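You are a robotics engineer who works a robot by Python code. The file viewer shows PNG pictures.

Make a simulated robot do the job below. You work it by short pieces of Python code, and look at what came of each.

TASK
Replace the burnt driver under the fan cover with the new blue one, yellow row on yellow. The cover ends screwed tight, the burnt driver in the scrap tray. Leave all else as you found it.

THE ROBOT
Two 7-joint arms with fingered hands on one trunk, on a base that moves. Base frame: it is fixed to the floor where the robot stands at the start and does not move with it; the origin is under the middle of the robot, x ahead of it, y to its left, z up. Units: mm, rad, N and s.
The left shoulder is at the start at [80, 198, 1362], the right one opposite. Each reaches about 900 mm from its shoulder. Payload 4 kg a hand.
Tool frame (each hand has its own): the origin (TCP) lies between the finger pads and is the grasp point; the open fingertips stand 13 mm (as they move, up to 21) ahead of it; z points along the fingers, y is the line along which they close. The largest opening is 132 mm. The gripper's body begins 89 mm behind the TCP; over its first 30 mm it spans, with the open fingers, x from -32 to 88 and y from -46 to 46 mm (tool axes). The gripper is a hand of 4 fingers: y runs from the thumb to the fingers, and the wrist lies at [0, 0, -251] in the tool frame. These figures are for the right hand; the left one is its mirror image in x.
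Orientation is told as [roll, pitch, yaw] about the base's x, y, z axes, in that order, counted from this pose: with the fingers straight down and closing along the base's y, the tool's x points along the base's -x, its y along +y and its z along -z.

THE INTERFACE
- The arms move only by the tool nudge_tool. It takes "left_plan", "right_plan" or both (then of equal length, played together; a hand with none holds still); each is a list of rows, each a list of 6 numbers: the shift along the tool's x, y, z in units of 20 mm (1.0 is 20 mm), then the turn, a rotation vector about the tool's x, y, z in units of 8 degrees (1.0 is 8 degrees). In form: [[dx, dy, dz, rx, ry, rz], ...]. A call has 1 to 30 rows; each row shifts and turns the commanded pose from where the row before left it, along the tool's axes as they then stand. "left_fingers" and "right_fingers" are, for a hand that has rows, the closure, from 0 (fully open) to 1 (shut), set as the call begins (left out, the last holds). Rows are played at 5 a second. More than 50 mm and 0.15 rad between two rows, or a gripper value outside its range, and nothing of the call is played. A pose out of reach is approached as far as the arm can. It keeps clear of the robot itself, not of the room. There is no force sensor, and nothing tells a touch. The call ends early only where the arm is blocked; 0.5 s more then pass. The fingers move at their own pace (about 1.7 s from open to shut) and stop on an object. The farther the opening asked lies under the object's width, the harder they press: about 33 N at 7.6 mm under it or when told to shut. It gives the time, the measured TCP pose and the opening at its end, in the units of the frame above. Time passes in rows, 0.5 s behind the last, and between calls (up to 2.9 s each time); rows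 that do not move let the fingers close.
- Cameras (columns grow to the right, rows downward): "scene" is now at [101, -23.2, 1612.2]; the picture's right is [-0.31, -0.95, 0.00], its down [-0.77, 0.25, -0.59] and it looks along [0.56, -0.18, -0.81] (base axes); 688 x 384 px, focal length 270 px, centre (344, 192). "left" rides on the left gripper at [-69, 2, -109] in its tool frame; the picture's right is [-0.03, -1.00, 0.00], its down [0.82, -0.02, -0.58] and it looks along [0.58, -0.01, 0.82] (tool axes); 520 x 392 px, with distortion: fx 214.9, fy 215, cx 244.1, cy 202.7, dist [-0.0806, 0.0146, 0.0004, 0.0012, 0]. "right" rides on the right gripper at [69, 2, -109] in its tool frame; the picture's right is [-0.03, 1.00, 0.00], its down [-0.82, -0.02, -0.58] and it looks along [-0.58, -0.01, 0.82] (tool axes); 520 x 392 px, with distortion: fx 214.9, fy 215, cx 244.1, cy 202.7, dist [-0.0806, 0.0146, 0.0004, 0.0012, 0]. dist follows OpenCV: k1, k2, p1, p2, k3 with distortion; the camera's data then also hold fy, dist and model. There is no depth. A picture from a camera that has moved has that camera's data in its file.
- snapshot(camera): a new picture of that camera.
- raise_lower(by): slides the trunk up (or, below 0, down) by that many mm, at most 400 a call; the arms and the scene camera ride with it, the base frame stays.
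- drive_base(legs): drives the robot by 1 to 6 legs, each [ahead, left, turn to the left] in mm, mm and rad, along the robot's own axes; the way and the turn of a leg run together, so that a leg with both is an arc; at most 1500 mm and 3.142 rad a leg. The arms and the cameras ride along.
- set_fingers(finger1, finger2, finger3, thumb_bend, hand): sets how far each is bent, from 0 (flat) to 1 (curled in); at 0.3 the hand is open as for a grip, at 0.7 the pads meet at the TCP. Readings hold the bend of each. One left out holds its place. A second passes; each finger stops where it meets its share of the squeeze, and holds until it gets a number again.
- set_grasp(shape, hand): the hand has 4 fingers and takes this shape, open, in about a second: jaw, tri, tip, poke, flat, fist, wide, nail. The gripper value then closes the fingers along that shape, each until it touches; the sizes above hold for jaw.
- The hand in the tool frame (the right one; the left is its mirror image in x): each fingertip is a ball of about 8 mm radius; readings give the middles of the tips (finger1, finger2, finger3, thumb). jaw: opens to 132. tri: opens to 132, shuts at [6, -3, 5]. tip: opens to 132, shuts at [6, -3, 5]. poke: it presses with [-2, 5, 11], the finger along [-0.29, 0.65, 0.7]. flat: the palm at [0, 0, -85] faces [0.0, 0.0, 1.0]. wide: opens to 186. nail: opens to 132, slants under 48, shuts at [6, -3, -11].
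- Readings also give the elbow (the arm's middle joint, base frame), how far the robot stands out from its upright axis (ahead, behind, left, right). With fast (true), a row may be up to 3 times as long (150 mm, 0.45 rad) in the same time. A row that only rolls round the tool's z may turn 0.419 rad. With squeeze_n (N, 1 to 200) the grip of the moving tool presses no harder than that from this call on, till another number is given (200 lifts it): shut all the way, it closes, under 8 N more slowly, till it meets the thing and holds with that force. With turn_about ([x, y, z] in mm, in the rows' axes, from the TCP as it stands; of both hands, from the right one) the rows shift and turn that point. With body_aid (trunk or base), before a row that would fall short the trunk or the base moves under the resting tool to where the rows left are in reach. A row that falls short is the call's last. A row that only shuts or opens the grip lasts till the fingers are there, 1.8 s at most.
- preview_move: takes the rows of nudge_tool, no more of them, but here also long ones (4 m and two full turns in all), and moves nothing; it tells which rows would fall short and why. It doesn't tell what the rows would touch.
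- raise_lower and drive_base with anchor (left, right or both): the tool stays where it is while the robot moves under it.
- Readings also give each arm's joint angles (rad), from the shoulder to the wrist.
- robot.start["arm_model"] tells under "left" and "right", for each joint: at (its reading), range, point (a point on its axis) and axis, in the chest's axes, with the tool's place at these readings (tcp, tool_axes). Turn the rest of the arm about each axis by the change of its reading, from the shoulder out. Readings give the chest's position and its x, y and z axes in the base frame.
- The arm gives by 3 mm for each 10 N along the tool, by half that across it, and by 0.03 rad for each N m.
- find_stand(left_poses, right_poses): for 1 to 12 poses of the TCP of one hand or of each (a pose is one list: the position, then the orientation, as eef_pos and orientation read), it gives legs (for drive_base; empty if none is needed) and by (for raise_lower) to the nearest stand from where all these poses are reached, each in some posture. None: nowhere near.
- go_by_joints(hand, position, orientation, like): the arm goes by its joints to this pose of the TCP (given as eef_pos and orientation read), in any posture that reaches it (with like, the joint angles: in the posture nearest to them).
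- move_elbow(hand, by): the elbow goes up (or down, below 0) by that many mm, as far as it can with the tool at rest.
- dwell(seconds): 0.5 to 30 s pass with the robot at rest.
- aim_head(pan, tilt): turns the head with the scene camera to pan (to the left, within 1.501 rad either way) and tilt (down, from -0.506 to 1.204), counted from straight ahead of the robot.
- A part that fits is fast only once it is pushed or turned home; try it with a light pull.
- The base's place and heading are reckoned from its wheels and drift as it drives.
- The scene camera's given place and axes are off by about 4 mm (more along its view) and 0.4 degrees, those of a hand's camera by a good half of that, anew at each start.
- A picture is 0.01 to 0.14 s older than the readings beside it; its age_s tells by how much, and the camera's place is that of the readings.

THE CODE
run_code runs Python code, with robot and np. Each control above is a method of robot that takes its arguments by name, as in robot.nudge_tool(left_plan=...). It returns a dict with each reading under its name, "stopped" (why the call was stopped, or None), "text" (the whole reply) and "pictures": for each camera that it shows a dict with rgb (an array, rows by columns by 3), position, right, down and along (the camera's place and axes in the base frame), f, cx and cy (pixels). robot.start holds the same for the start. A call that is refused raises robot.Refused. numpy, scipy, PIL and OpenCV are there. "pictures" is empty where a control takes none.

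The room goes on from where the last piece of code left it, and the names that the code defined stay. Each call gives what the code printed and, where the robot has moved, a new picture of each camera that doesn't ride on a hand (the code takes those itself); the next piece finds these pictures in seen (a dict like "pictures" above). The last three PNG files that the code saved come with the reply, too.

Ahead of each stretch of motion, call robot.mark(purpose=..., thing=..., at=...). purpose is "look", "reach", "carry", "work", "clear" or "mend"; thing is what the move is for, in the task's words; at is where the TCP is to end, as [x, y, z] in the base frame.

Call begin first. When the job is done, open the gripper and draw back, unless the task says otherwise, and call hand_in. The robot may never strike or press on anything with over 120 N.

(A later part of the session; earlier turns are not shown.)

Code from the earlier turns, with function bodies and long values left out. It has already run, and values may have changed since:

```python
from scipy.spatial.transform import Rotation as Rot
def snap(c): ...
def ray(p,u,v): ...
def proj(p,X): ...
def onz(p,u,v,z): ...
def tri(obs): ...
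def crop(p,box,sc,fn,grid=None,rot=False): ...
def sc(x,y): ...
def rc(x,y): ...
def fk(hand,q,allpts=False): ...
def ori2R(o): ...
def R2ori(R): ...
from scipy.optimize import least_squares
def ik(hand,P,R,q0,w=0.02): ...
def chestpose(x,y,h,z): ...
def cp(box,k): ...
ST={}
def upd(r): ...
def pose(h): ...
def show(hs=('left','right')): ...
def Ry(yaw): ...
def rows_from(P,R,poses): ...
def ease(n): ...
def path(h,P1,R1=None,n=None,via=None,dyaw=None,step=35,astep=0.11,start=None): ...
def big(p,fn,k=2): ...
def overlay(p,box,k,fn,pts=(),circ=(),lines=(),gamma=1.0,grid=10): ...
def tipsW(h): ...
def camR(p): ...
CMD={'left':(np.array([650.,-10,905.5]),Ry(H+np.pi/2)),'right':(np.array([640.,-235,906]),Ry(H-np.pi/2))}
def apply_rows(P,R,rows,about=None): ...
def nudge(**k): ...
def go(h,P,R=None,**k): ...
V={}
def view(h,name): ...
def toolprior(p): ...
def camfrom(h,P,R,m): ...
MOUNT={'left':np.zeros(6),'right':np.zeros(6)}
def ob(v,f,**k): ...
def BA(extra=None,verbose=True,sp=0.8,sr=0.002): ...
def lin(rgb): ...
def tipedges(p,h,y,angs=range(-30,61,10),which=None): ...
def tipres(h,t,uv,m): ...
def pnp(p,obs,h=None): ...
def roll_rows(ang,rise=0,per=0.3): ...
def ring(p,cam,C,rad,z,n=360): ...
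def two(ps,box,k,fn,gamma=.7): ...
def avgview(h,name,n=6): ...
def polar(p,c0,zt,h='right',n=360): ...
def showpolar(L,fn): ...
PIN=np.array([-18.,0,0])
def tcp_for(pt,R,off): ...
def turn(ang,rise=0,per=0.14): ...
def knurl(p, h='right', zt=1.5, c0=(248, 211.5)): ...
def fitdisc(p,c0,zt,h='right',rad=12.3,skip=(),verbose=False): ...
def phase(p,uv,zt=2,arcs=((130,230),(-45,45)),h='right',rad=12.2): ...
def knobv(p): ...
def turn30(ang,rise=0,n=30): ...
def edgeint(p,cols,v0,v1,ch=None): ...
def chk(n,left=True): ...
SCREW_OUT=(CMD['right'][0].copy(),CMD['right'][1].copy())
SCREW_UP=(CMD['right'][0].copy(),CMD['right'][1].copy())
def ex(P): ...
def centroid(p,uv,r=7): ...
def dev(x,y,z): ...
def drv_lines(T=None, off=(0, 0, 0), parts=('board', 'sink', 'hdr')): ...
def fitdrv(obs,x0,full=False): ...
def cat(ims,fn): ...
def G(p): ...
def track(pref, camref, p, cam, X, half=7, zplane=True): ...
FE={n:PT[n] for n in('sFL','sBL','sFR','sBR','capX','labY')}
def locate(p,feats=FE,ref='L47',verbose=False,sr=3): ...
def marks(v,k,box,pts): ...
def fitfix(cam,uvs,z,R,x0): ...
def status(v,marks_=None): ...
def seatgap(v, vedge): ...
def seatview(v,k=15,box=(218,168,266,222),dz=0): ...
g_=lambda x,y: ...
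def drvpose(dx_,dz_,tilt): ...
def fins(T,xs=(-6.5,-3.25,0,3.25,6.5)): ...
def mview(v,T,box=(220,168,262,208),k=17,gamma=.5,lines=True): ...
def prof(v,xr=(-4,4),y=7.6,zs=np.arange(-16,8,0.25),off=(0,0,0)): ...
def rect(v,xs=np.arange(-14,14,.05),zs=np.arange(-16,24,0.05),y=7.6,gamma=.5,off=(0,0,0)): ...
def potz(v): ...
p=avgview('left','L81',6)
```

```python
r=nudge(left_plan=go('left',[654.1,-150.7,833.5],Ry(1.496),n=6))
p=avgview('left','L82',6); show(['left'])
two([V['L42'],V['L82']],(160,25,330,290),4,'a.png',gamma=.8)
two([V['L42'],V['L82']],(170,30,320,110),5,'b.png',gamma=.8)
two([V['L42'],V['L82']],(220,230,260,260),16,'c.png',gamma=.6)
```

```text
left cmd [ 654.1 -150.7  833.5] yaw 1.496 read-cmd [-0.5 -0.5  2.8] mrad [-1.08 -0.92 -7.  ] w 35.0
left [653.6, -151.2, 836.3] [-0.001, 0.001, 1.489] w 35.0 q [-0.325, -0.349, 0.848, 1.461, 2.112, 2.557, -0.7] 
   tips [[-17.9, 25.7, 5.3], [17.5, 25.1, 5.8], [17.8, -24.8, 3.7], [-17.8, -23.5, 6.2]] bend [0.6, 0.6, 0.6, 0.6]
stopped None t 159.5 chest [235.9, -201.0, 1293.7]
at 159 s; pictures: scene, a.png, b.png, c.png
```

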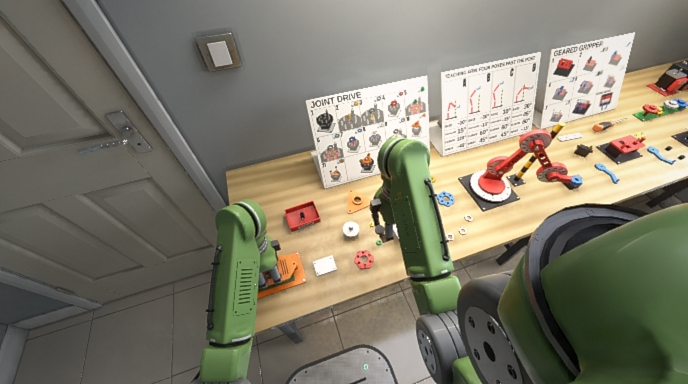

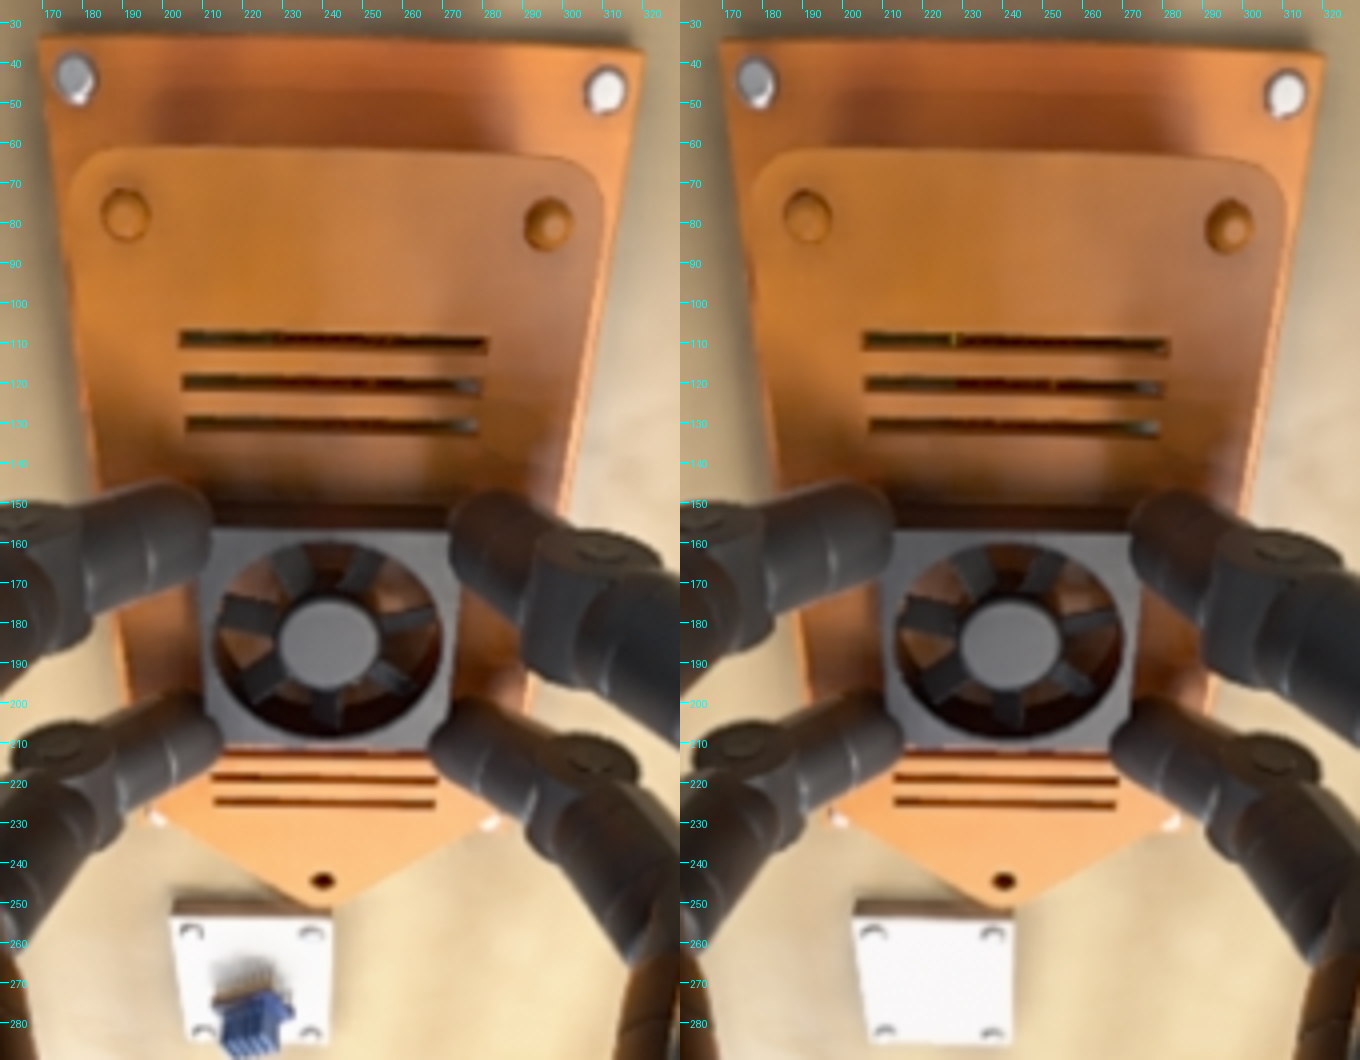

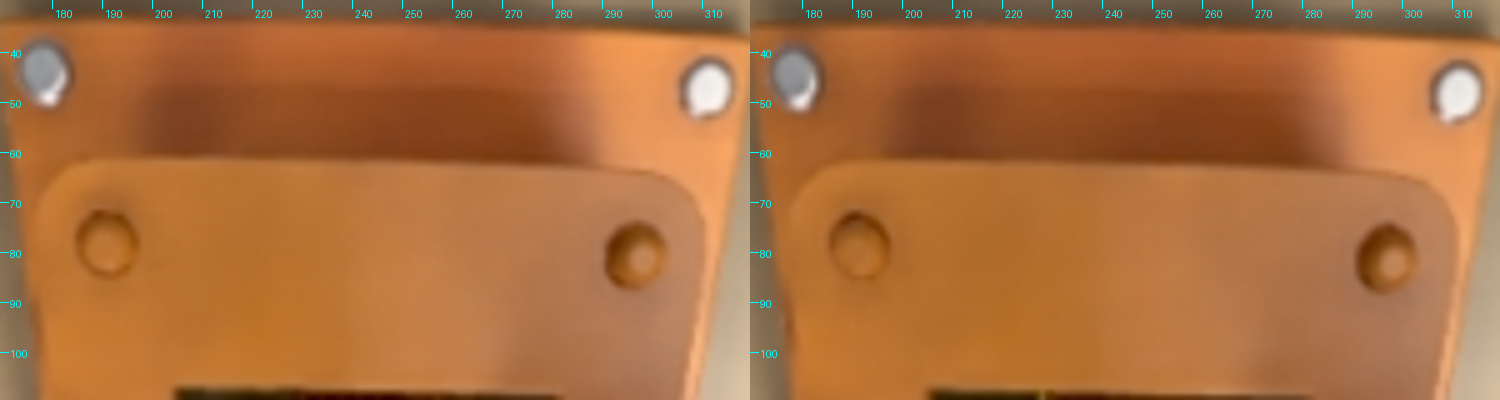

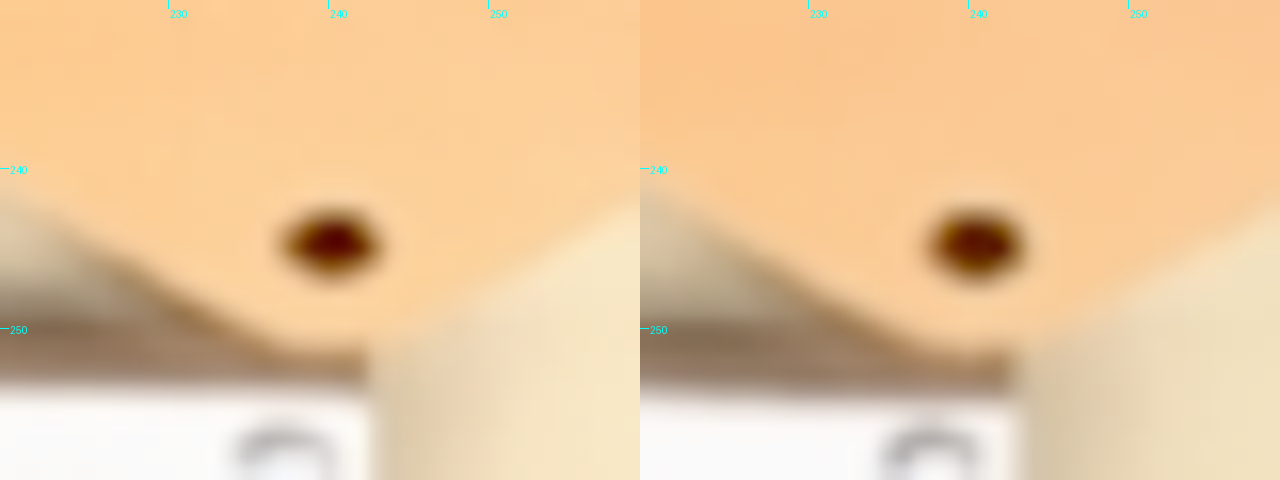

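```python
robot.mark(purpose='clear',thing='fan cover: let go',at=[650,-10,905.5])
r=nudge(left_plan=go('left',[654.1,-150.7,835.8],n=3),left_fingers=0.63)
p=avgview('left','L83',3)
p=avgview('right','R50',4); show()
print([ (k,V[k]['cmd'][0],V[k]['read'][0]) for k in V if k[0]=='R' and k[1:3].isdigit() and int(k[1:3])>=30])
print(SCREW_UP,SCREW_OUT)
two([V['R34'],V['R50']],(190,150,310,260),6,'a.png',gamma=.7)
two([V['L82'],V['L83']],(160,25,330,290),3,'b.png',gamma=.8)
```

```text
left cmd [ 654.1 -150.7  835.8] yaw 1.496 read-cmd [-0.4  0.1  1.4] mrad [-3.91  1.3  -3.  ] w 49.8
left [653.7, -150.6, 837.2] [0.001, 0.004, 1.493] w 49.8 q [-0.323, -0.351, 0.853, 1.457, 2.108, 2.564, -0.702] 
   tips [[-17.6, 35.3, 5.5], [17.7, 32.9, 5.3], [18.2, -33.7, 5.4], [-17.8, -32.4, 5.1]] bend [0.54, 0.55, 0.54, 0.55]
right [601.9, -465.5, 929.2] [0.006, -0.002, 1.458] w 178.3 q [0.112, -0.799, 1.552, 1.276, 1.943, 2.758, -1.285] 
   tips [[17.8, 96.1, -7.7], [-17.7, 18.3, 5.4], [-18.1, -18.1, 4.4], [18.2, -97.3, -8.1]] bend [0.08, 0.64, 0.64, 0.25]
stopped None t 161.4 chest [235.4, -200.8, 1293.7]
[('R30', array([ 661.12, -200.41,  845.9 ]), array([ 660.6, -200.5,  844.4])), ('R31', array([ 654.2 , -196.95,  839.7 ]), array([ 653.4, -196.6,  839.7])), ('R31b', array([ 654.2 , -196.95,  839.7 ]), array([ 654.4, -197.1,  838.8])), ('R32', array([ 647.71, -232.28,  840.9 ]), array([ 647.5, -231.8,  840.7])), ('R33', array([ 647.71, -232.28,  845.9 ]), array([ 647.1, -232.7,  846.1])), ('R34', array([ 647.71, -232.28,  859.9 ]), array([ 648.2, -232.6,  858.8])), ('R40', array([ 600., -470.,  930.]), array([ 601.7, -464.9,  929.1])), ('R41', array([ 600., -470.,  930.]), array([ 601.3, -464.7,  929.3])), ('R42', array([ 600., -470.,  930.]), array([ 601.6, -464.9,  929.1])), ('R43',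 array([ 600., -470.,  930.]), array([ 601.6, -464.7,  929.2])), ('R44', array([ 600., -470.,  930.]), array([ 601.7, -464.8,  929.1])), ('R62', array([ 600., -470.,  930.]), array([ 601.9, -465.5,  928.1])), ('R50', array([ 600., -470.,  930.]), array([ 601.9, -465.5,  929.2]))]
(array([ 647.71, -232.28,  859.9 ]), array([[-0.12, -0.99,  0.  ],
       [-0.99,  0.12,  0.  ],
       [ 0.  ,  0.  , -1.  ]])) (array([ 647.71, -232.28,  840.9 ]), array([[-0.12, -0.99,  0.  ],
       [-0.99,  0.12,  0.  ],
       [ 0.  ,  0.  , -1.  ]]))
at 161 s; pictures: scene, a.png, b.png
```

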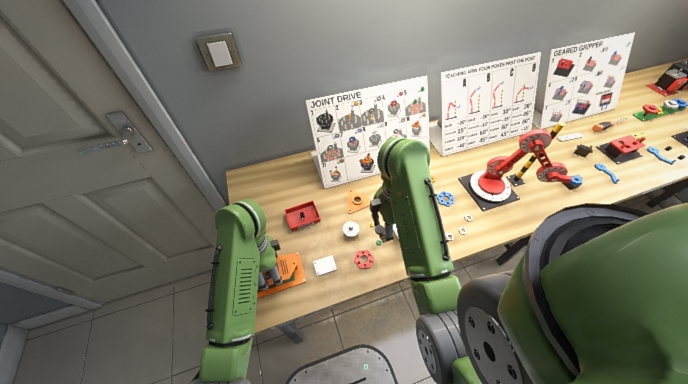

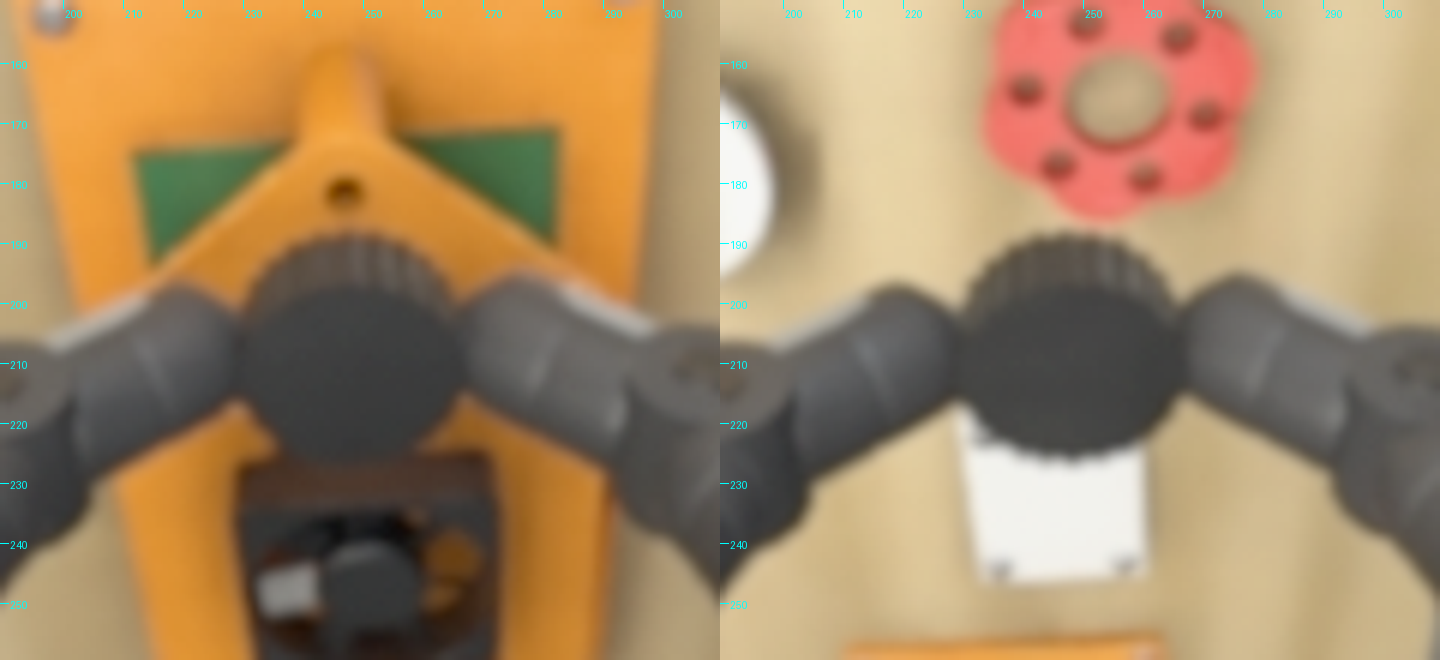

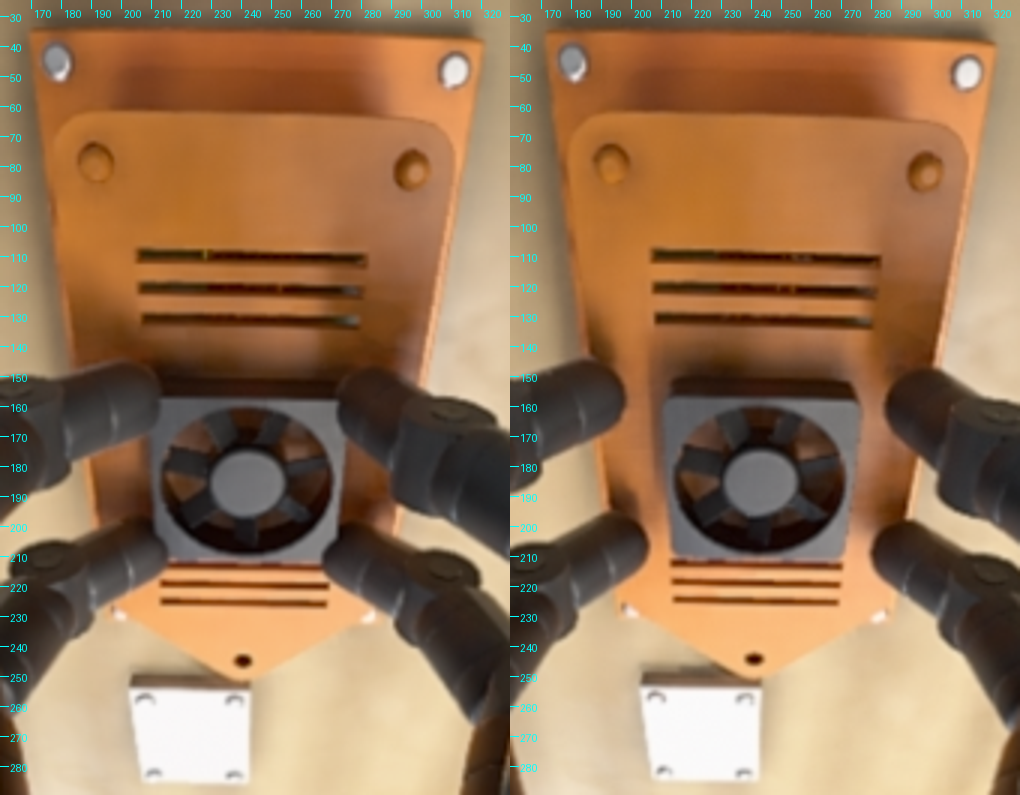

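```python
r=robot.preview_move(right_plan=[[0,0,0,0,0,0]]); print(r['text'][:800])
rowsR=go('right',SCREW_UP[0],SCREW_UP[1],n=14,via=[[620,-380,935],[647.7,-232.3,915]])
rowsL=go('left',[650,-10,905.5],Ry(1.484),n=10,via=[[654,-151,885],[652,-90,905]])+[[0]*6]*4
r=robot.preview_move(right_plan=rowsR,left_plan=rowsL); print(r['text'][:1200])
print(np.round(np.array(rowsR)*20,1)[:,:3])
```

```text
every row is in reach
right fingertips at the last pose, as now bent (base frame): [[504.0, -471.0, 937.0], [585.0, -444.0, 925.0], [621.0, -448.0, 926.0], [696.0, -493.0, 938.0]]
every row is in reach
left fingertips at the last pose, as now bent (base frame): [[617.0, 11.0, 901.0], [615.0, -25.0, 901.0], [682.0, -31.0, 902.0], [683.0, 5.0, 901.0]]
right fingertips at the last pose, as now bent (base frame): [[551.0, -233.0, 867.0], [632.0, -206.0, 855.0], [669.0, -210.0, 856.0], [743.0, -255.0, 868.0]]
[[-11.4  -1.2  -0.5]
 [-15.   -1.4  -0.3]
 [-17.9  -1.7   0.2]
 [-20.2  -1.8   0.8]
 [-21.9  -1.9   1.6]
 [-23.   -1.9   2.5]
 [-23.5  -1.9   3.6]
 [-23.3  -1.8   4.7]
 [-22.4  -1.7   6. ]
 [-20.7  -1.5   7.5]
 [-18.   -1.3   9.2]
 [-14.   -1.   11.1]
 [ -8.3  -0.6  12.4]
 [ -2.2  -0.2  11.2]]
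at 161 s; pictures: scene
```

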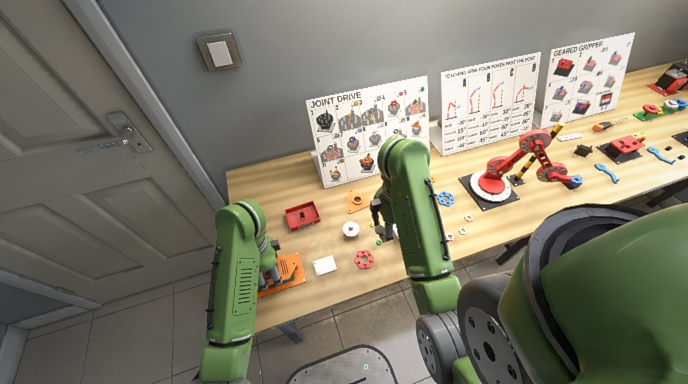

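```python
import re
def pv(h,rows):
    t=robot.preview_move(**{h+'_plan':rows})['text']
    m=re.search(r'base frame\): (\[\[.*\]\])',t)
    return np.array(eval(m.group(1))) if m else t
tips=np.array(ST['right_fingertips'])
res={}
for nm,d in dict(z=[0,0,1],mz=[0,0,-1],x=[1,0,0],mx=[-1,0,0]).items():
    res[nm]=pv('right',[[float(a*100) for a in d]+[0,0,0]]); print(nm,res[nm])
```

```text
Traceback (most recent call last):
  File "code111", line 9, in <module>
    res[nm]=pv('right',[[float(a*100) for a in d]+[0,0,0]]); print(nm,res[nm])
            ~~^^^^^^^^^^^^^^^^^^^^^^^^^^^^^^^^^^^^^^^^^^^^^
  File "code111", line 3, in pv
    t=robot.preview_move(**{h+'_plan':rows})['text']
      ~~~~~~~~~~~~~~~~~~^^^^^^^^^^^^^^^^^^^^
Refused: 100.0 is not a number from -75 to 75
at 161 s; pictures: none, as the robot has not moved
```

```python
for nm,d in dict(z=[0,0,1],mz=[0,0,-1],x=[1,0,0],mx=[-1,0,0]).items():
    res[nm]=pv('right',[[float(a*50) for a in d]+[0,0,0]]); print(nm,res[nm])
```

```text
z [[ 504. -471.  -63.]
 [ 584. -444.  -75.]
 [ 621. -448.  -74.]
 [ 696. -493.  -62.]]
mz [[ 504. -471. 1937.]
 [ 585. -444. 1925.]
 [ 622. -448. 1926.]
 [ 696. -493. 1938.]]
x [[  390. -1465.   937.]
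 [  471. -1438.   925.]
 [  507. -1442.   926.]
 [  582. -1487.   938.]]
mx [[618. 522. 937.]
 [699. 549. 925.]
 [735. 545. 926.]
 [810. 500. 938.]]
at 161 s; pictures: scene
```

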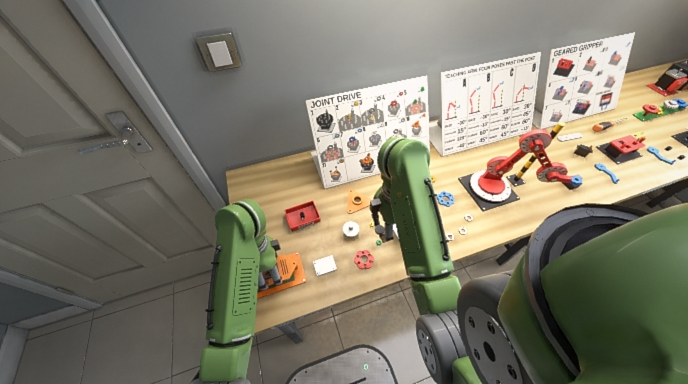

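```python
CMD['right']=(np.array([601.2,-463.9,930.0]),Ry(1.4566))
robot.mark(purpose='carry',thing='thumbscrew back to the cover (left hand draws clear)',at=[647.7,-232.3,859.9])
rowsR=go('right',SCREW_UP[0],SCREW_UP[1],n=15,via=[[620,-380,935],[647.7,-232.3,915]])
rowsL=go('left',[650,-10,905.5],Ry(1.484),n=11,via=[[654,-151,885],[652,-90,905]])+[[0]*6]*4
r=nudge(right_plan=rowsR,left_plan=rowsL)
p=avgview('right','R51',6); p=avgview('left','L84',4); show()
two([V['R34'],V['R51']],(190,130,310,260),6,'a.png',gamma=.7)
big(V['L84'],'b.png')
```

```text
left cmd [650.  -10.  905.5] yaw 1.484 read-cmd [0.  0.6 1.1] mrad [-2.08 -0.83  3.  ] w 48.6
right cmd [ 647.71 -232.28  859.9 ] yaw 1.455 read-cmd [ 1.59 -0.12  1.1 ] mrad [1.45 3.86 3.43] w 178.3
left [650.0, -9.4, 906.6] [-0.001, 0.002, 1.487] w 48.6 q [0.087, -0.672, 1.339, 1.363, 1.958, 2.74, -1.271] 
   tips [[-17.5, 33.3, 5.5], [17.7, 31.4, 4.7], [18.1, -33.4, 5.2], [-17.8, -32.4, 5.1]] bend [0.55, 0.55, 0.55, 0.55]
right [649.3, -232.4, 861.0] [0.004, -0.001, 1.458] w 178.3 q [-0.539, -0.202, 0.86, 1.33, 2.049, 2.637, -0.529] 
   tips [[17.8, 96.1, -7.7], [-17.7, 18.3, 5.4], [-18.1, -18.1, 4.4], [18.2, -97.3, -8.1]] bend [0.08, 0.64, 0.64, 0.25]
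stopped None t 165.5 chest [234.9, -200.1, 1297.3]
at 166 s; pictures: scene, a.png, b.png
```

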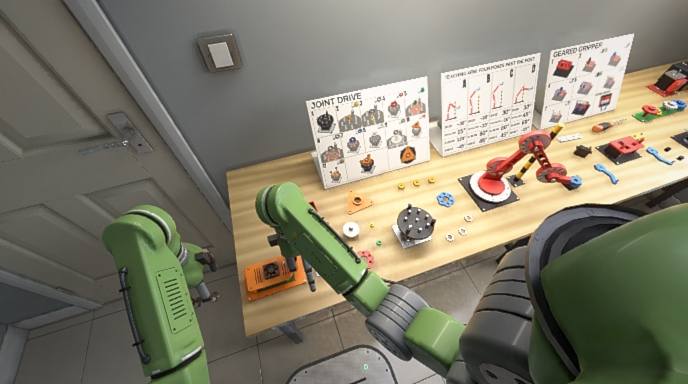

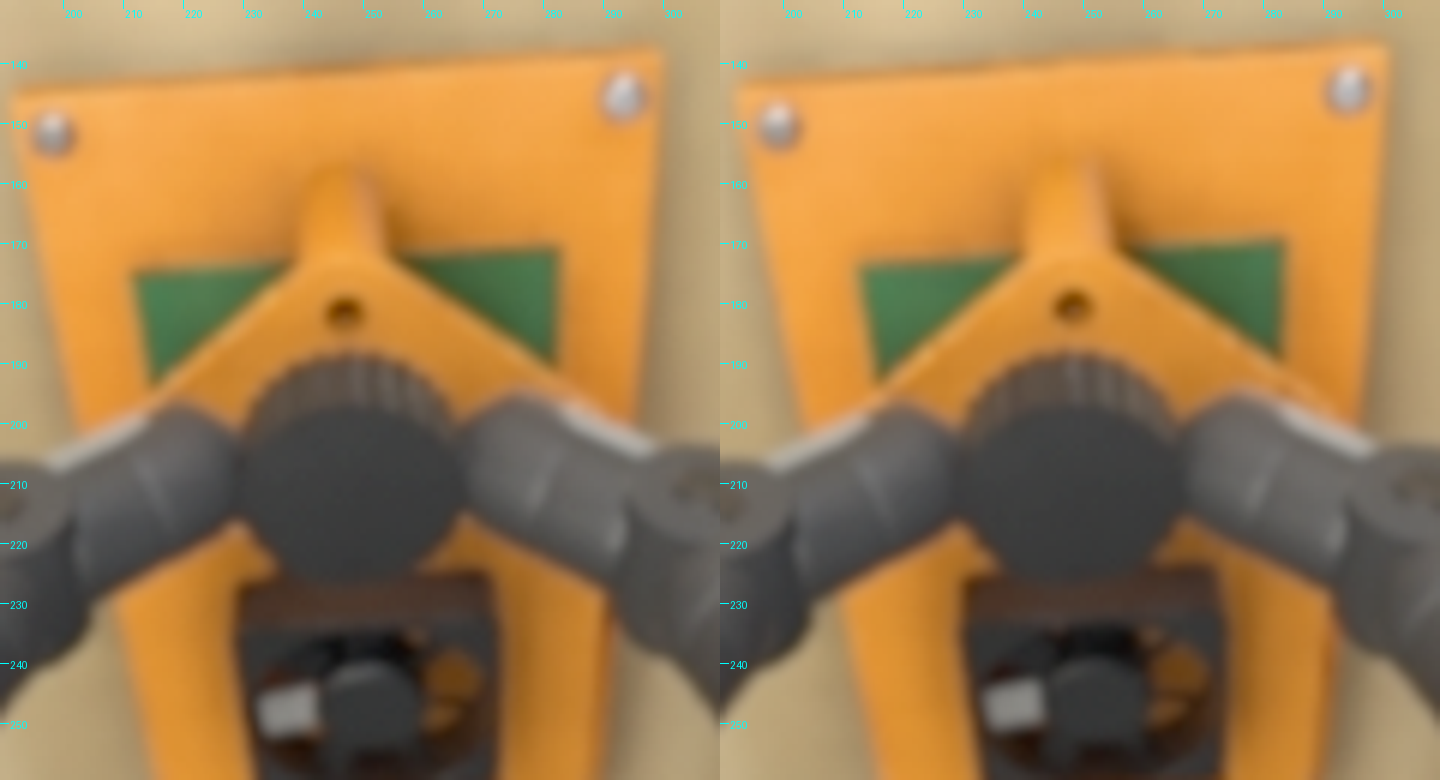

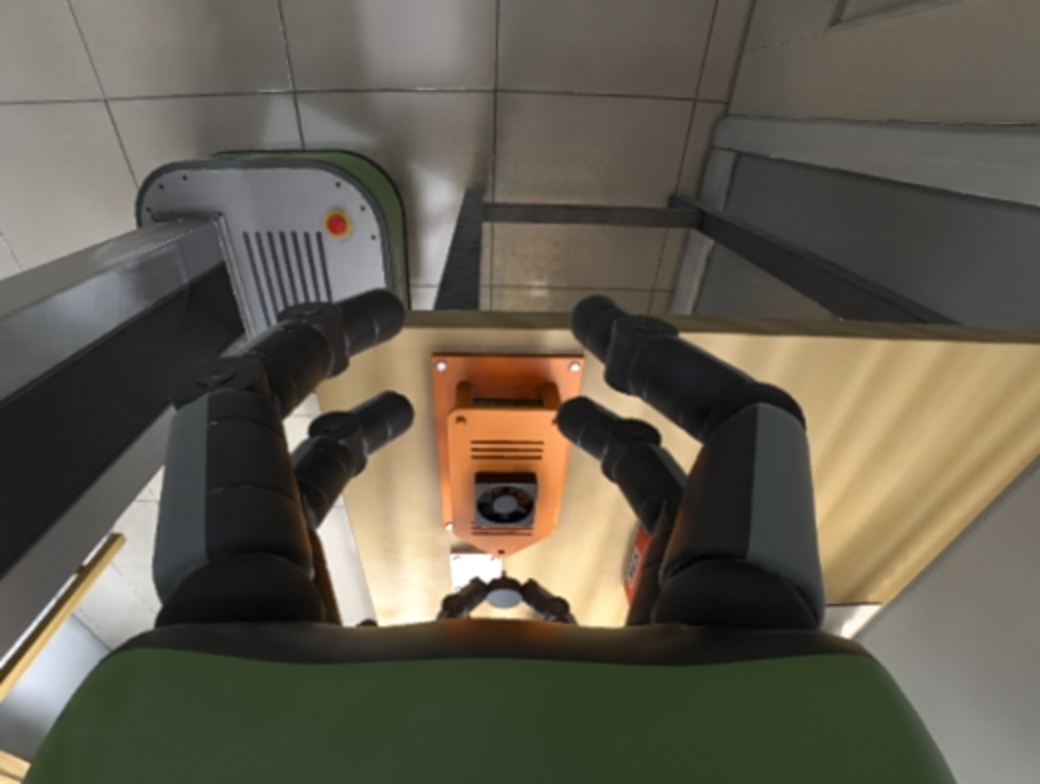

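```python
FR={'sFR':FE['sFR'],'sBR':FE['sBR']}
def rel(ref,new,extra=(),verbose=True):
    # camera shift of picture `new` against `ref`, from marks on the device
    pr,pn=V[ref],V[new]
    Pr,Rr=toolprior(pr); cr=camfrom('right',Pr,Rr,MOUNT['right'])
    Pn,Rn=toolprior(pn); cn=camfrom('right',Pn,Rn,MOUNT['right'])
    Xs=[FE['sFR'],FE['sBR'],FE['sFL'],FE['sBL'],dev(-34,-52,785.2),dev(34,-52,785.2)]+list(extra)
    ob=[]
    for X in Xs:
        uv,q=track(pr,cr,pn,cn,np.array(X),half=6)
        if verbose: print(np.round(X,1),proj(cr,X)[0],uv,round(q,2))
        if q>.85: ob.append((X,uv))
    X=np.array([o[0] for o in ob]);uv=np.array([o[1] for o in ob])
    def f(d):
        c=camfrom('right',Pn+d[:3],Rot.from_rotvec(d[3:]/1000).as_matrix()@Rn,MOUNT['right'])
        return np.r_[((proj(c,X)-uv)/0.15).ravel(),d[:3]/3,d[3:]/3]
    r=least_squares(f,np.zeros(6),loss='soft_l1'); d=r.x
    P,R=Pn+d[:3],Rot.from_rotvec(d[3:]/1000).as_matrix()@Rn
    tip=np.array([-18,0,27.])
    print('tip shift',P+R@tip-(Pr+Rr@tip),'rot',Rot.from_matrix(R@Rr.T).as_rotvec()*1000,'res',np.round(r.fun[:-6]*.15,2))
    return P+R@tip-(Pr+Rr@tip)
for v in['R32','R33','R34','R51']:
    print(v,fitdisc(V[v],(247,211),2,skip=[(25,75),(285,335)]))
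HOLE=np.array([649.2,-215,818.7])
rel('R34','R51',extra=[HOLE]); rel('R33','R34'); rel('R32','R33')
cr=dict(camfrom('right',*toolprior(V['R34']),MOUNT['right']),rgb=V['R34']['rgb'])
overlay(cr,(170,120,330,340),5,'a.png',pts=[FE['sFR'],FE['sBR'],FE['sFL'],FE['sBL'],dev(-34,-52,785.2),dev(34,-52,785.2),HOLE],gamma=.7)
```

```text
R32 (array([248.01, 212.83]), np.float64(12.283900453322445), array([-18.17,   0.51,   2.  ]))
R33 (array([248.16, 212.82]), np.float64(12.278462230910563), array([-18.17,   0.61,   2.  ]))
R34 (array([247.86, 212.84]), np.float64(12.233646118748098), array([-18.18,   0.42,   2.  ]))
R51 (array([247.93, 212.62]), np.float64(12.227244579121605), array([-18.  ,   0.47,   2.  ]))
[ 606.2 -225.3  783.5] [294.15 146.46] [295.16 145.18] 0.98
[ 690.2 -231.7  783.5] [199.3  152.44] [200.18 151.38] 0.99
[617.8 -71.1 783.5] [286.02 261.5 ] [286.74 260.4 ] 0.99
[702.  -77.1 783.5] [221.44 264.6 ] [222.53 264.25] 0.99
[ 616.4 -200.3  785.2] [284.   173.75] [284.94 172.52] 1.0
[ 684.2 -205.4  785.2] [212.16 178.05] [213.12 176.97] 1.0
[ 649.2 -215.   818.7] [247.86 182.43] [249.08 181.42] 0.99
tip shift [1.11 0.67 0.41] rot [ 2.23  2.28 -1.81] res [-0.02  0.01  0.03  0.05  0.14  0.1  -0.23 -0.43  0.03  0.05 -0.05  0.11  0.02 -0.2 ]
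[ 606.2 -225.3  783.5] [296.18 151.54] [293.47 145.55] 0.99
[ 690.2 -231.7  783.5] [195.49 157.86] [198.87 151.35] 0.98
[617.8 -71.1 783.5] [286.92 269.44] [285.09 261.33] 0.99
[702.  -77.1 783.5] [219.85 272.61] [221.94 263.48] 0.99
[ 616.4 -200.3  785.2] [285.29 180.09] [283.08 172.71] 0.99
[ 684.2 -205.4  785.2] [209.34 184.6 ] [211.69 177.03] 1.0
tip shift [ 0.2  -0.07 14.28] rot [-1.12 -3.02  0.96] res [-0.13  0.01  0.02  0.02  0.29 -0.69 -0.99  0.11  0.16  0.09 -0.02 -0.06]
[ 606.2 -225.3  783.5] [298.09 153.7 ] [296.88 150.97] 0.99
[ 690.2 -231.7  783.5] [194.8  160.05] [195.72 157.97] 0.98
[617.8 -71.1 783.5] [287.87 272.79] [286.77 271.17] 0.99
[702.  -77.1 783.5] [219.72 275.93] [221.62 275.1 ] 0.99
[ 616.4 -200.3  785.2] [286.77 182.78] [285.99 180.1 ] 1.0
[ 684.2 -205.4  785.2] [209.01 187.3 ] [209.65 184.62] 1.0
tip shift [0.11 0.75 4.29] rot [-16.24   3.17  -4.25] res [-0.02  0.15 -0.01 -0.12  1.31  0.01 -1.3  -0.48  0.05 -0.05 -0.02  0.26]
at 166 s; pictures: a.png
```

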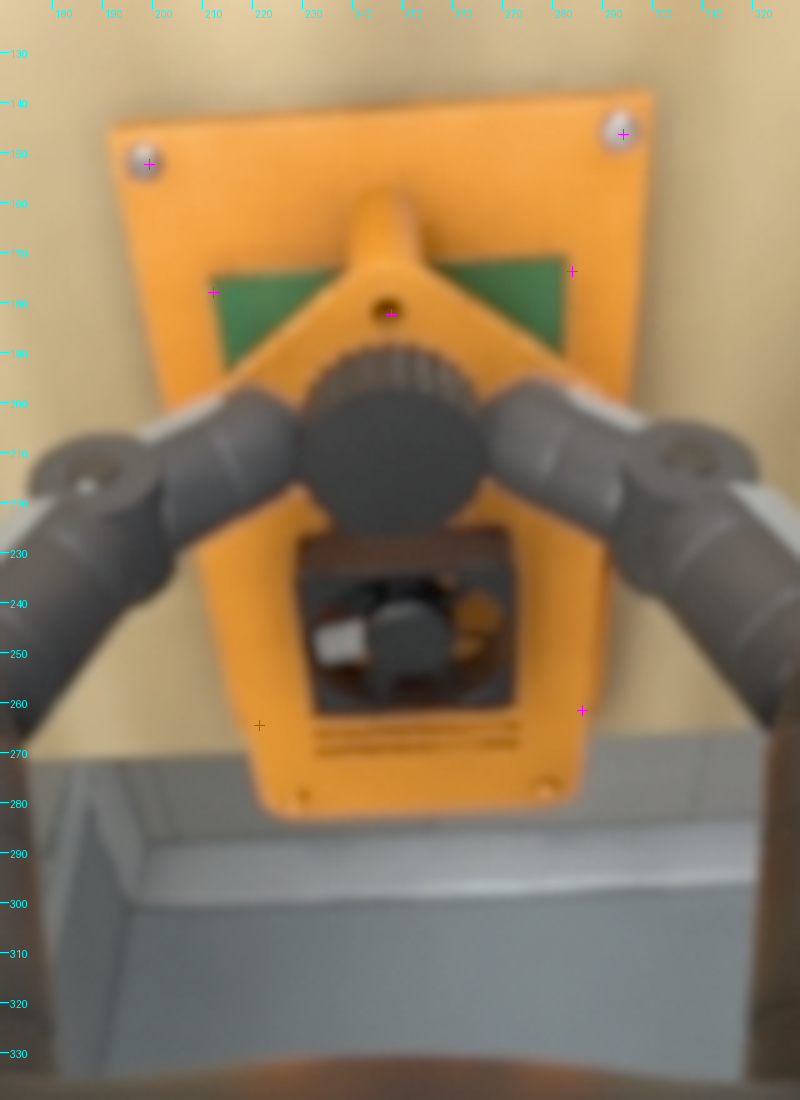

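```python
cr=camfrom('right',*toolprior(V['R34']),MOUNT['right'])
MK=[FE['sFR'],FE['sBR'],onz(cr,212,175,785.2),onz(cr,282.5,171,785.2),onz(cr,232,262,828.5),onz(cr,272.5,261,828.5),onz(cr,278.5,277.5,819.5),onz(cr,229,279,819.5)]
def rel(ref,new,extra=(),verbose=False):
    pr,pn=V[ref],V[new]
    Pr,Rr=toolprior(pr); cr=camfrom('right',Pr,Rr,MOUNT['right'])
    Pn,Rn=toolprior(pn); cn=camfrom('right',Pn,Rn,MOUNT['right'])
    ob=[]
    for X in MK+list(extra):
        uv,q=track(pr,cr,pn,cn,np.array(X),half=5)
        if verbose: print(np.round(X,1),proj(cr,X)[0],uv,round(q,2))
        if q>.85: ob.append((X,uv))
    X=np.array([o[0] for o in ob]);uv=np.array([o[1] for o in ob])
    def f(d):
        c=camfrom('right',Pn+d[:3],Rot.from_rotvec(d[3:]/1000).as_matrix()@Rn,MOUNT['right'])
        return np.r_[((proj(c,X)-uv)/0.15).ravel(),d[:3]/3,d[3:]/3]
    r=least_squares(f,np.zeros(6),loss='soft_l1'); d=r.x
    P,R=Pn+d[:3],Rot.from_rotvec(d[3:]/1000).as_matrix()@Rn
    tip=np.array([-18,0,27.])
    print(ref,new,'tip shift',P+R@tip-(Pr+Rr@tip),'rot',Rot.from_matrix(R@Rr.T).as_rotvec()*1000,'res',np.round(r.fun[:-6]*.15,2))
    return P+R@tip-(Pr+Rr@tip)
rel('R34','R51',extra=[HOLE]); rel('R33','R34'); rel('R32','R33'); s=rel('R33','R51'); rel('R32','R51')
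tgt=SCREW_UP[0]+[-1.2,-0.45,0]; tgt[2]=847.0
robot.mark(purpose='carry',thing='thumbscrew into its hole in the cover',at=[float(tgt[0]),float(tgt[1]),839.0])
r=nudge(right_plan=go('right',tgt,n=4))
p=avgview('right','R52',6)
rel('R33','R52'); rel('R32','R52'); print(fitdisc(p,(247,211),2,skip=[(25,75),(285,335)]))
two([V['R33'],V['R52']],(190,130,310,260),6,'a.png',gamma=.7)
```

```text
R34 R51 tip shift [1.03 0.77 0.26] rot [2.25 0.06 0.13] res [ 0.08  0.08  0.02 -0.1  -0.11  0.03  0.01  0.11  0.12  0.13 -0.05 -0.19 -0.28 -0.04  0.71  0.12 -0.07 -0.15]
R33 R34 tip shift [ 0.33 -0.03 14.39] rot [-1.75 -0.23 -0.4 ] res [-0.24 -0.16 -0.01  0.09  0.07 -0.02  0.22  0.    0.11  0.04 -0.    0.33 -0.62 -0.42]
R32 R33 tip shift [0.02 0.03 4.79] rot [ 1.3   0.6  -2.01] res [-0.02  0.26  0.11 -0.27 -0.03 -0.05 -0.17 -0.22  0.19  0.16 -0.16  0.14  0.1  -0.04]
R33 R51 tip shift [ 1.35  0.87 14.75] rot [-2.14 -0.05 -0.72] res [-0.2  -0.11  0.03 -0.03 -0.    0.01  0.19  0.06  0.15  0.2  -0.02  0.1  -0.07 -0.05 -0.07 -0.19]
R32 R51 tip shift [ 1.42  0.85 19.43] rot [ 0.05  1.13 -2.46] res [-0.21  0.13  0.12 -0.28 -0.06 -0.03  0.03 -0.12  0.32  0.45 -0.16  0.28  0.04 -0.22]
right cmd [ 646.51 -232.73  847.  ] yaw 1.455 read-cmd [ 0.69  1.03 -0.8 ] mrad [1.67 5.85 5.43] w 178.3
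R33 R52 tip shift [-0.34  0.02  2.23] rot [-0.53 -0.15  1.25] res [-0.06 -0.01 -0.07 -0.03 -0.01  0.01  0.31  0.16 -0.14 -0.01  0.03 -0.11  0.11  0.01]
R32 R52 tip shift [-0.38  0.12  7.03] rot [-0.45 -0.75 -2.54] res [-0.15  0.16  0.03 -0.3  -0.04 -0.01  0.12 -0.12  0.1   0.19 -0.07  0.09 -0.22 -0.09  0.3   0.01]
(array([248.01, 212.59]), np.float64(12.222495548166595), array([-17.98,   0.52,   2.  ]))
at 167 s; pictures: scene, a.png
```

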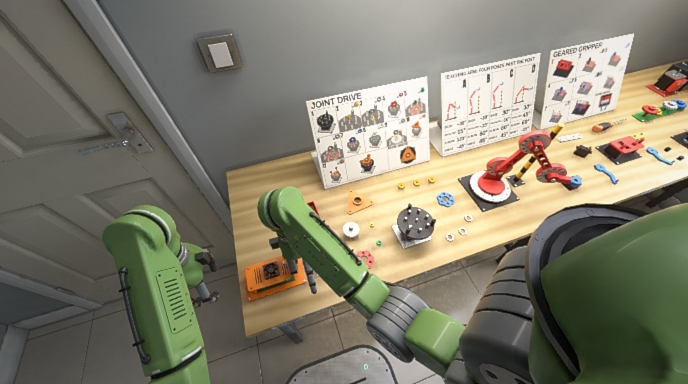

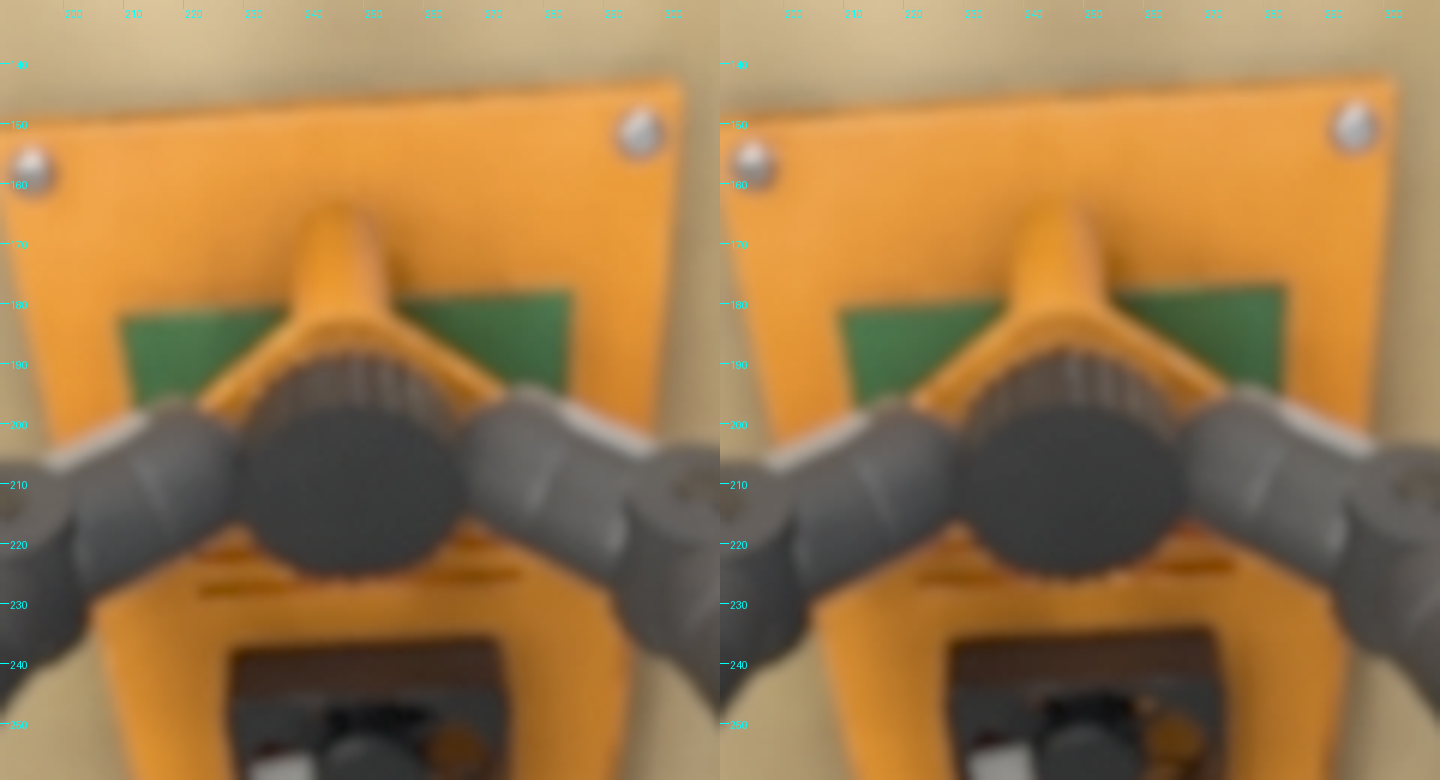

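```python
tgt=CMD['right'][0]+[0.3,0,0]; tgt[2]=838.3
r=nudge(right_plan=go('right',tgt,n=6))
p=avgview('right','R53',6)
rel('R32','R53'); print(fitdisc(p,(247,211),2,skip=[(25,75),(285,335)]))
two([V['R32'],V['R53']],(190,130,310,260),6,'a.png',gamma=.7)
chk('54')
print([ (k,V[k]['cmd'][0]) for k in V if k[0]=='L' and k[1:3].isdigit() and 20<=int(k[1:3])<=36])
```

```text
right cmd [ 646.81 -232.73  838.3 ] yaw 1.455 read-cmd [ 0.09 -0.07  1.5 ] mrad [2.44 3.75 3.43] w 178.3
R32 R53 tip shift [ 0.3  -0.05 -1.92] rot [ 1.41  0.33 -2.91] res [-0.01  0.05 -0.01 -0.11 -0.05  0.16  0.09 -0.01 -0.14 -0.92  0.1  -0.04 -0.28  0.03  0.51  0.16]
(array([248.09, 213.16]), np.float64(12.401526740777694), array([-18.43,   0.56,   2.  ]))
  knob [248.06 213.09] 12.43 [-18.38   0.54   2.  ] [(-0.7, 0.014), (-4.7, 0.037)] tips [[-17.7, 18.3, 5.4], [-18.1, -18.1, 4.4]] j7 -0.456
  knob near 281.54 far 290.81 fan 241.52 diff 40.02
[('L20', array([650. , -10. , 905.5])), ('L21', array([650. , -10. , 905.5])), ('L22', array([650. , -10. , 905.5])), ('L23', array([650. , -10. , 905.5])), ('L25', array([650. , -10. , 905.5])), ('L26', array([650. , -10. , 905.5])), ('L27', array([650. , -10. , 905.5])), ('L28', array([650. , -10. , 905.5])), ('L29', array([650. , -10. , 905.5])), ('L30', array([650. , -10. , 905.5])), ('L31', array([650. , -10. , 905.5])), ('L32', array([650. , -10. , 905.5])), ('L33', array([650. , -10. , 905.5])), ('L34', array([650. , -10. , 905.5]))]
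at 168 s; pictures: scene, a.png
```

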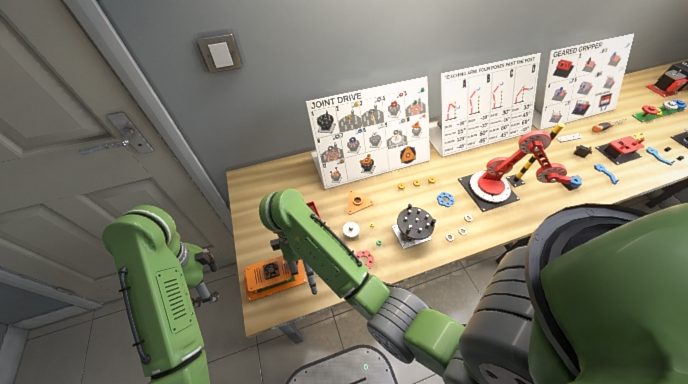

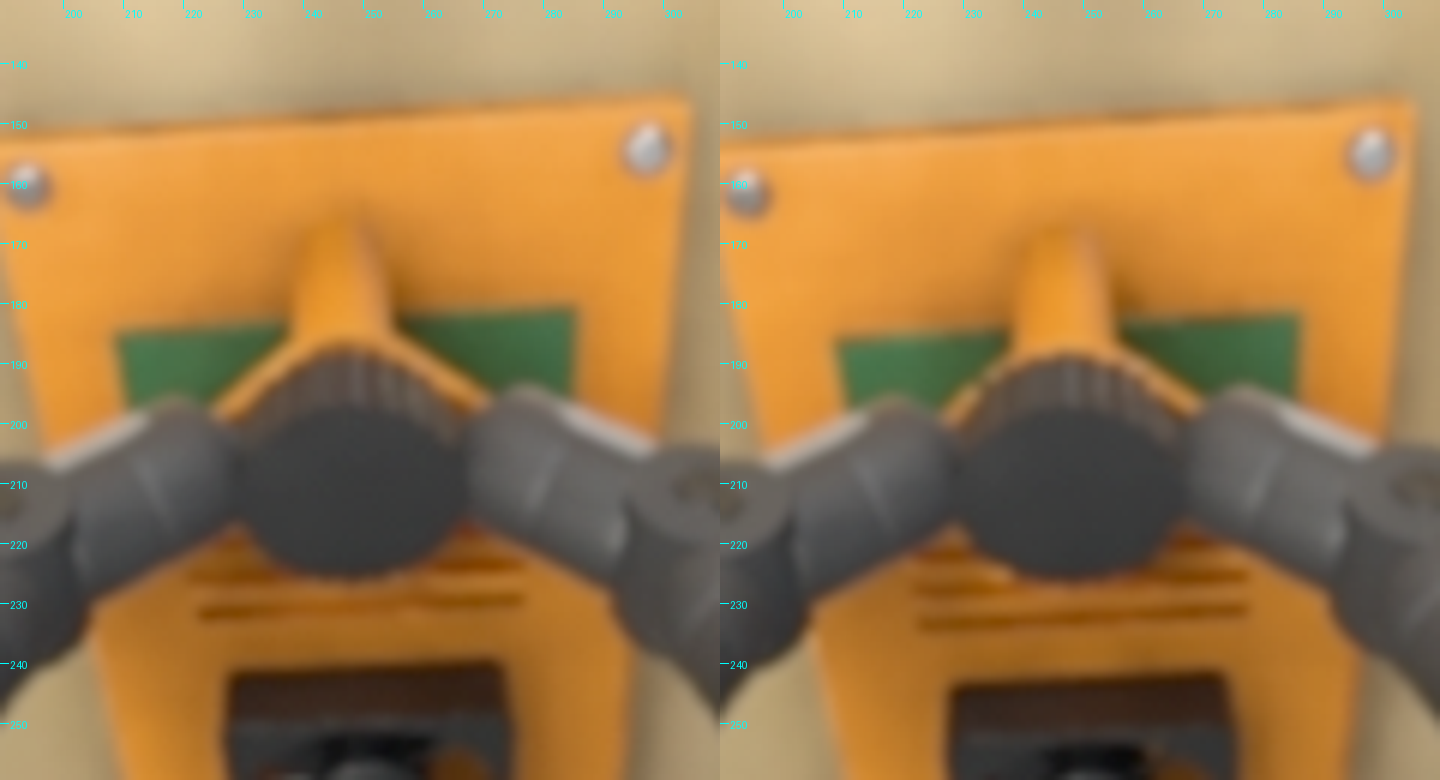

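```python
robot.mark(purpose='work',thing='thumbscrew: screw the cover down clockwise',at=[648.9,-214.9,837.0])
rows=turn30(-3.2,-0.8,17)
print(robot.preview_move(right_plan=rows,turn_about=PIN.tolist())['text'][:200])
r=nudge(right_plan=rows,turn_about=PIN.tolist(),fast=True)
chk('55'); show(['right'])
big(V['R55'],'a.png')
two([V['L54'],V['L55']],(215,225,290,310),8,'b.png',gamma=.7)
```

```text
every row is in reach
right fingertips at the last pose, as now bent (base frame): [[750.0, -196.0, 844.0], [668.0, -218.0, 832.0], [632.0, -212.0, 833.0], [560.0, -162.0, 845.0]]
right cmd [ 652.03 -197.12  837.5 ] yaw -1.745 read-cmd [0.27 0.42 0.8 ] mrad [ 0.18  0.98 -2.57] w 178.3
  knob [247.63 213.97] 12.38 [-19.08   0.25   2.  ] [(-4.4, 0.024), (-5.8, 0.042)] tips [[-18.1, 17.7, 4.7], [-18.1, -18.1, 4.4]] j7 2.627
  knob near 281.28 far 290.56 fan 241.57 diff 39.71
right [652.3, -196.7, 838.3] [-0.001, 0.0, -1.748] w 178.3 q [-0.613, 0.216, 0.096, 1.726, 1.922, 2.779, 2.627] 
   tips [[17.8, 96.1, -7.7], [-18.1, 17.7, 4.7], [-18.1, -18.1, 4.4], [18.2, -97.3, -8.1]] bend [0.08, 0.64, 0.64, 0.25]
stopped None t 172.2 chest [234.5, -199.8, 1297.3]
at 172 s; pictures: scene, a.png, b.png
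```

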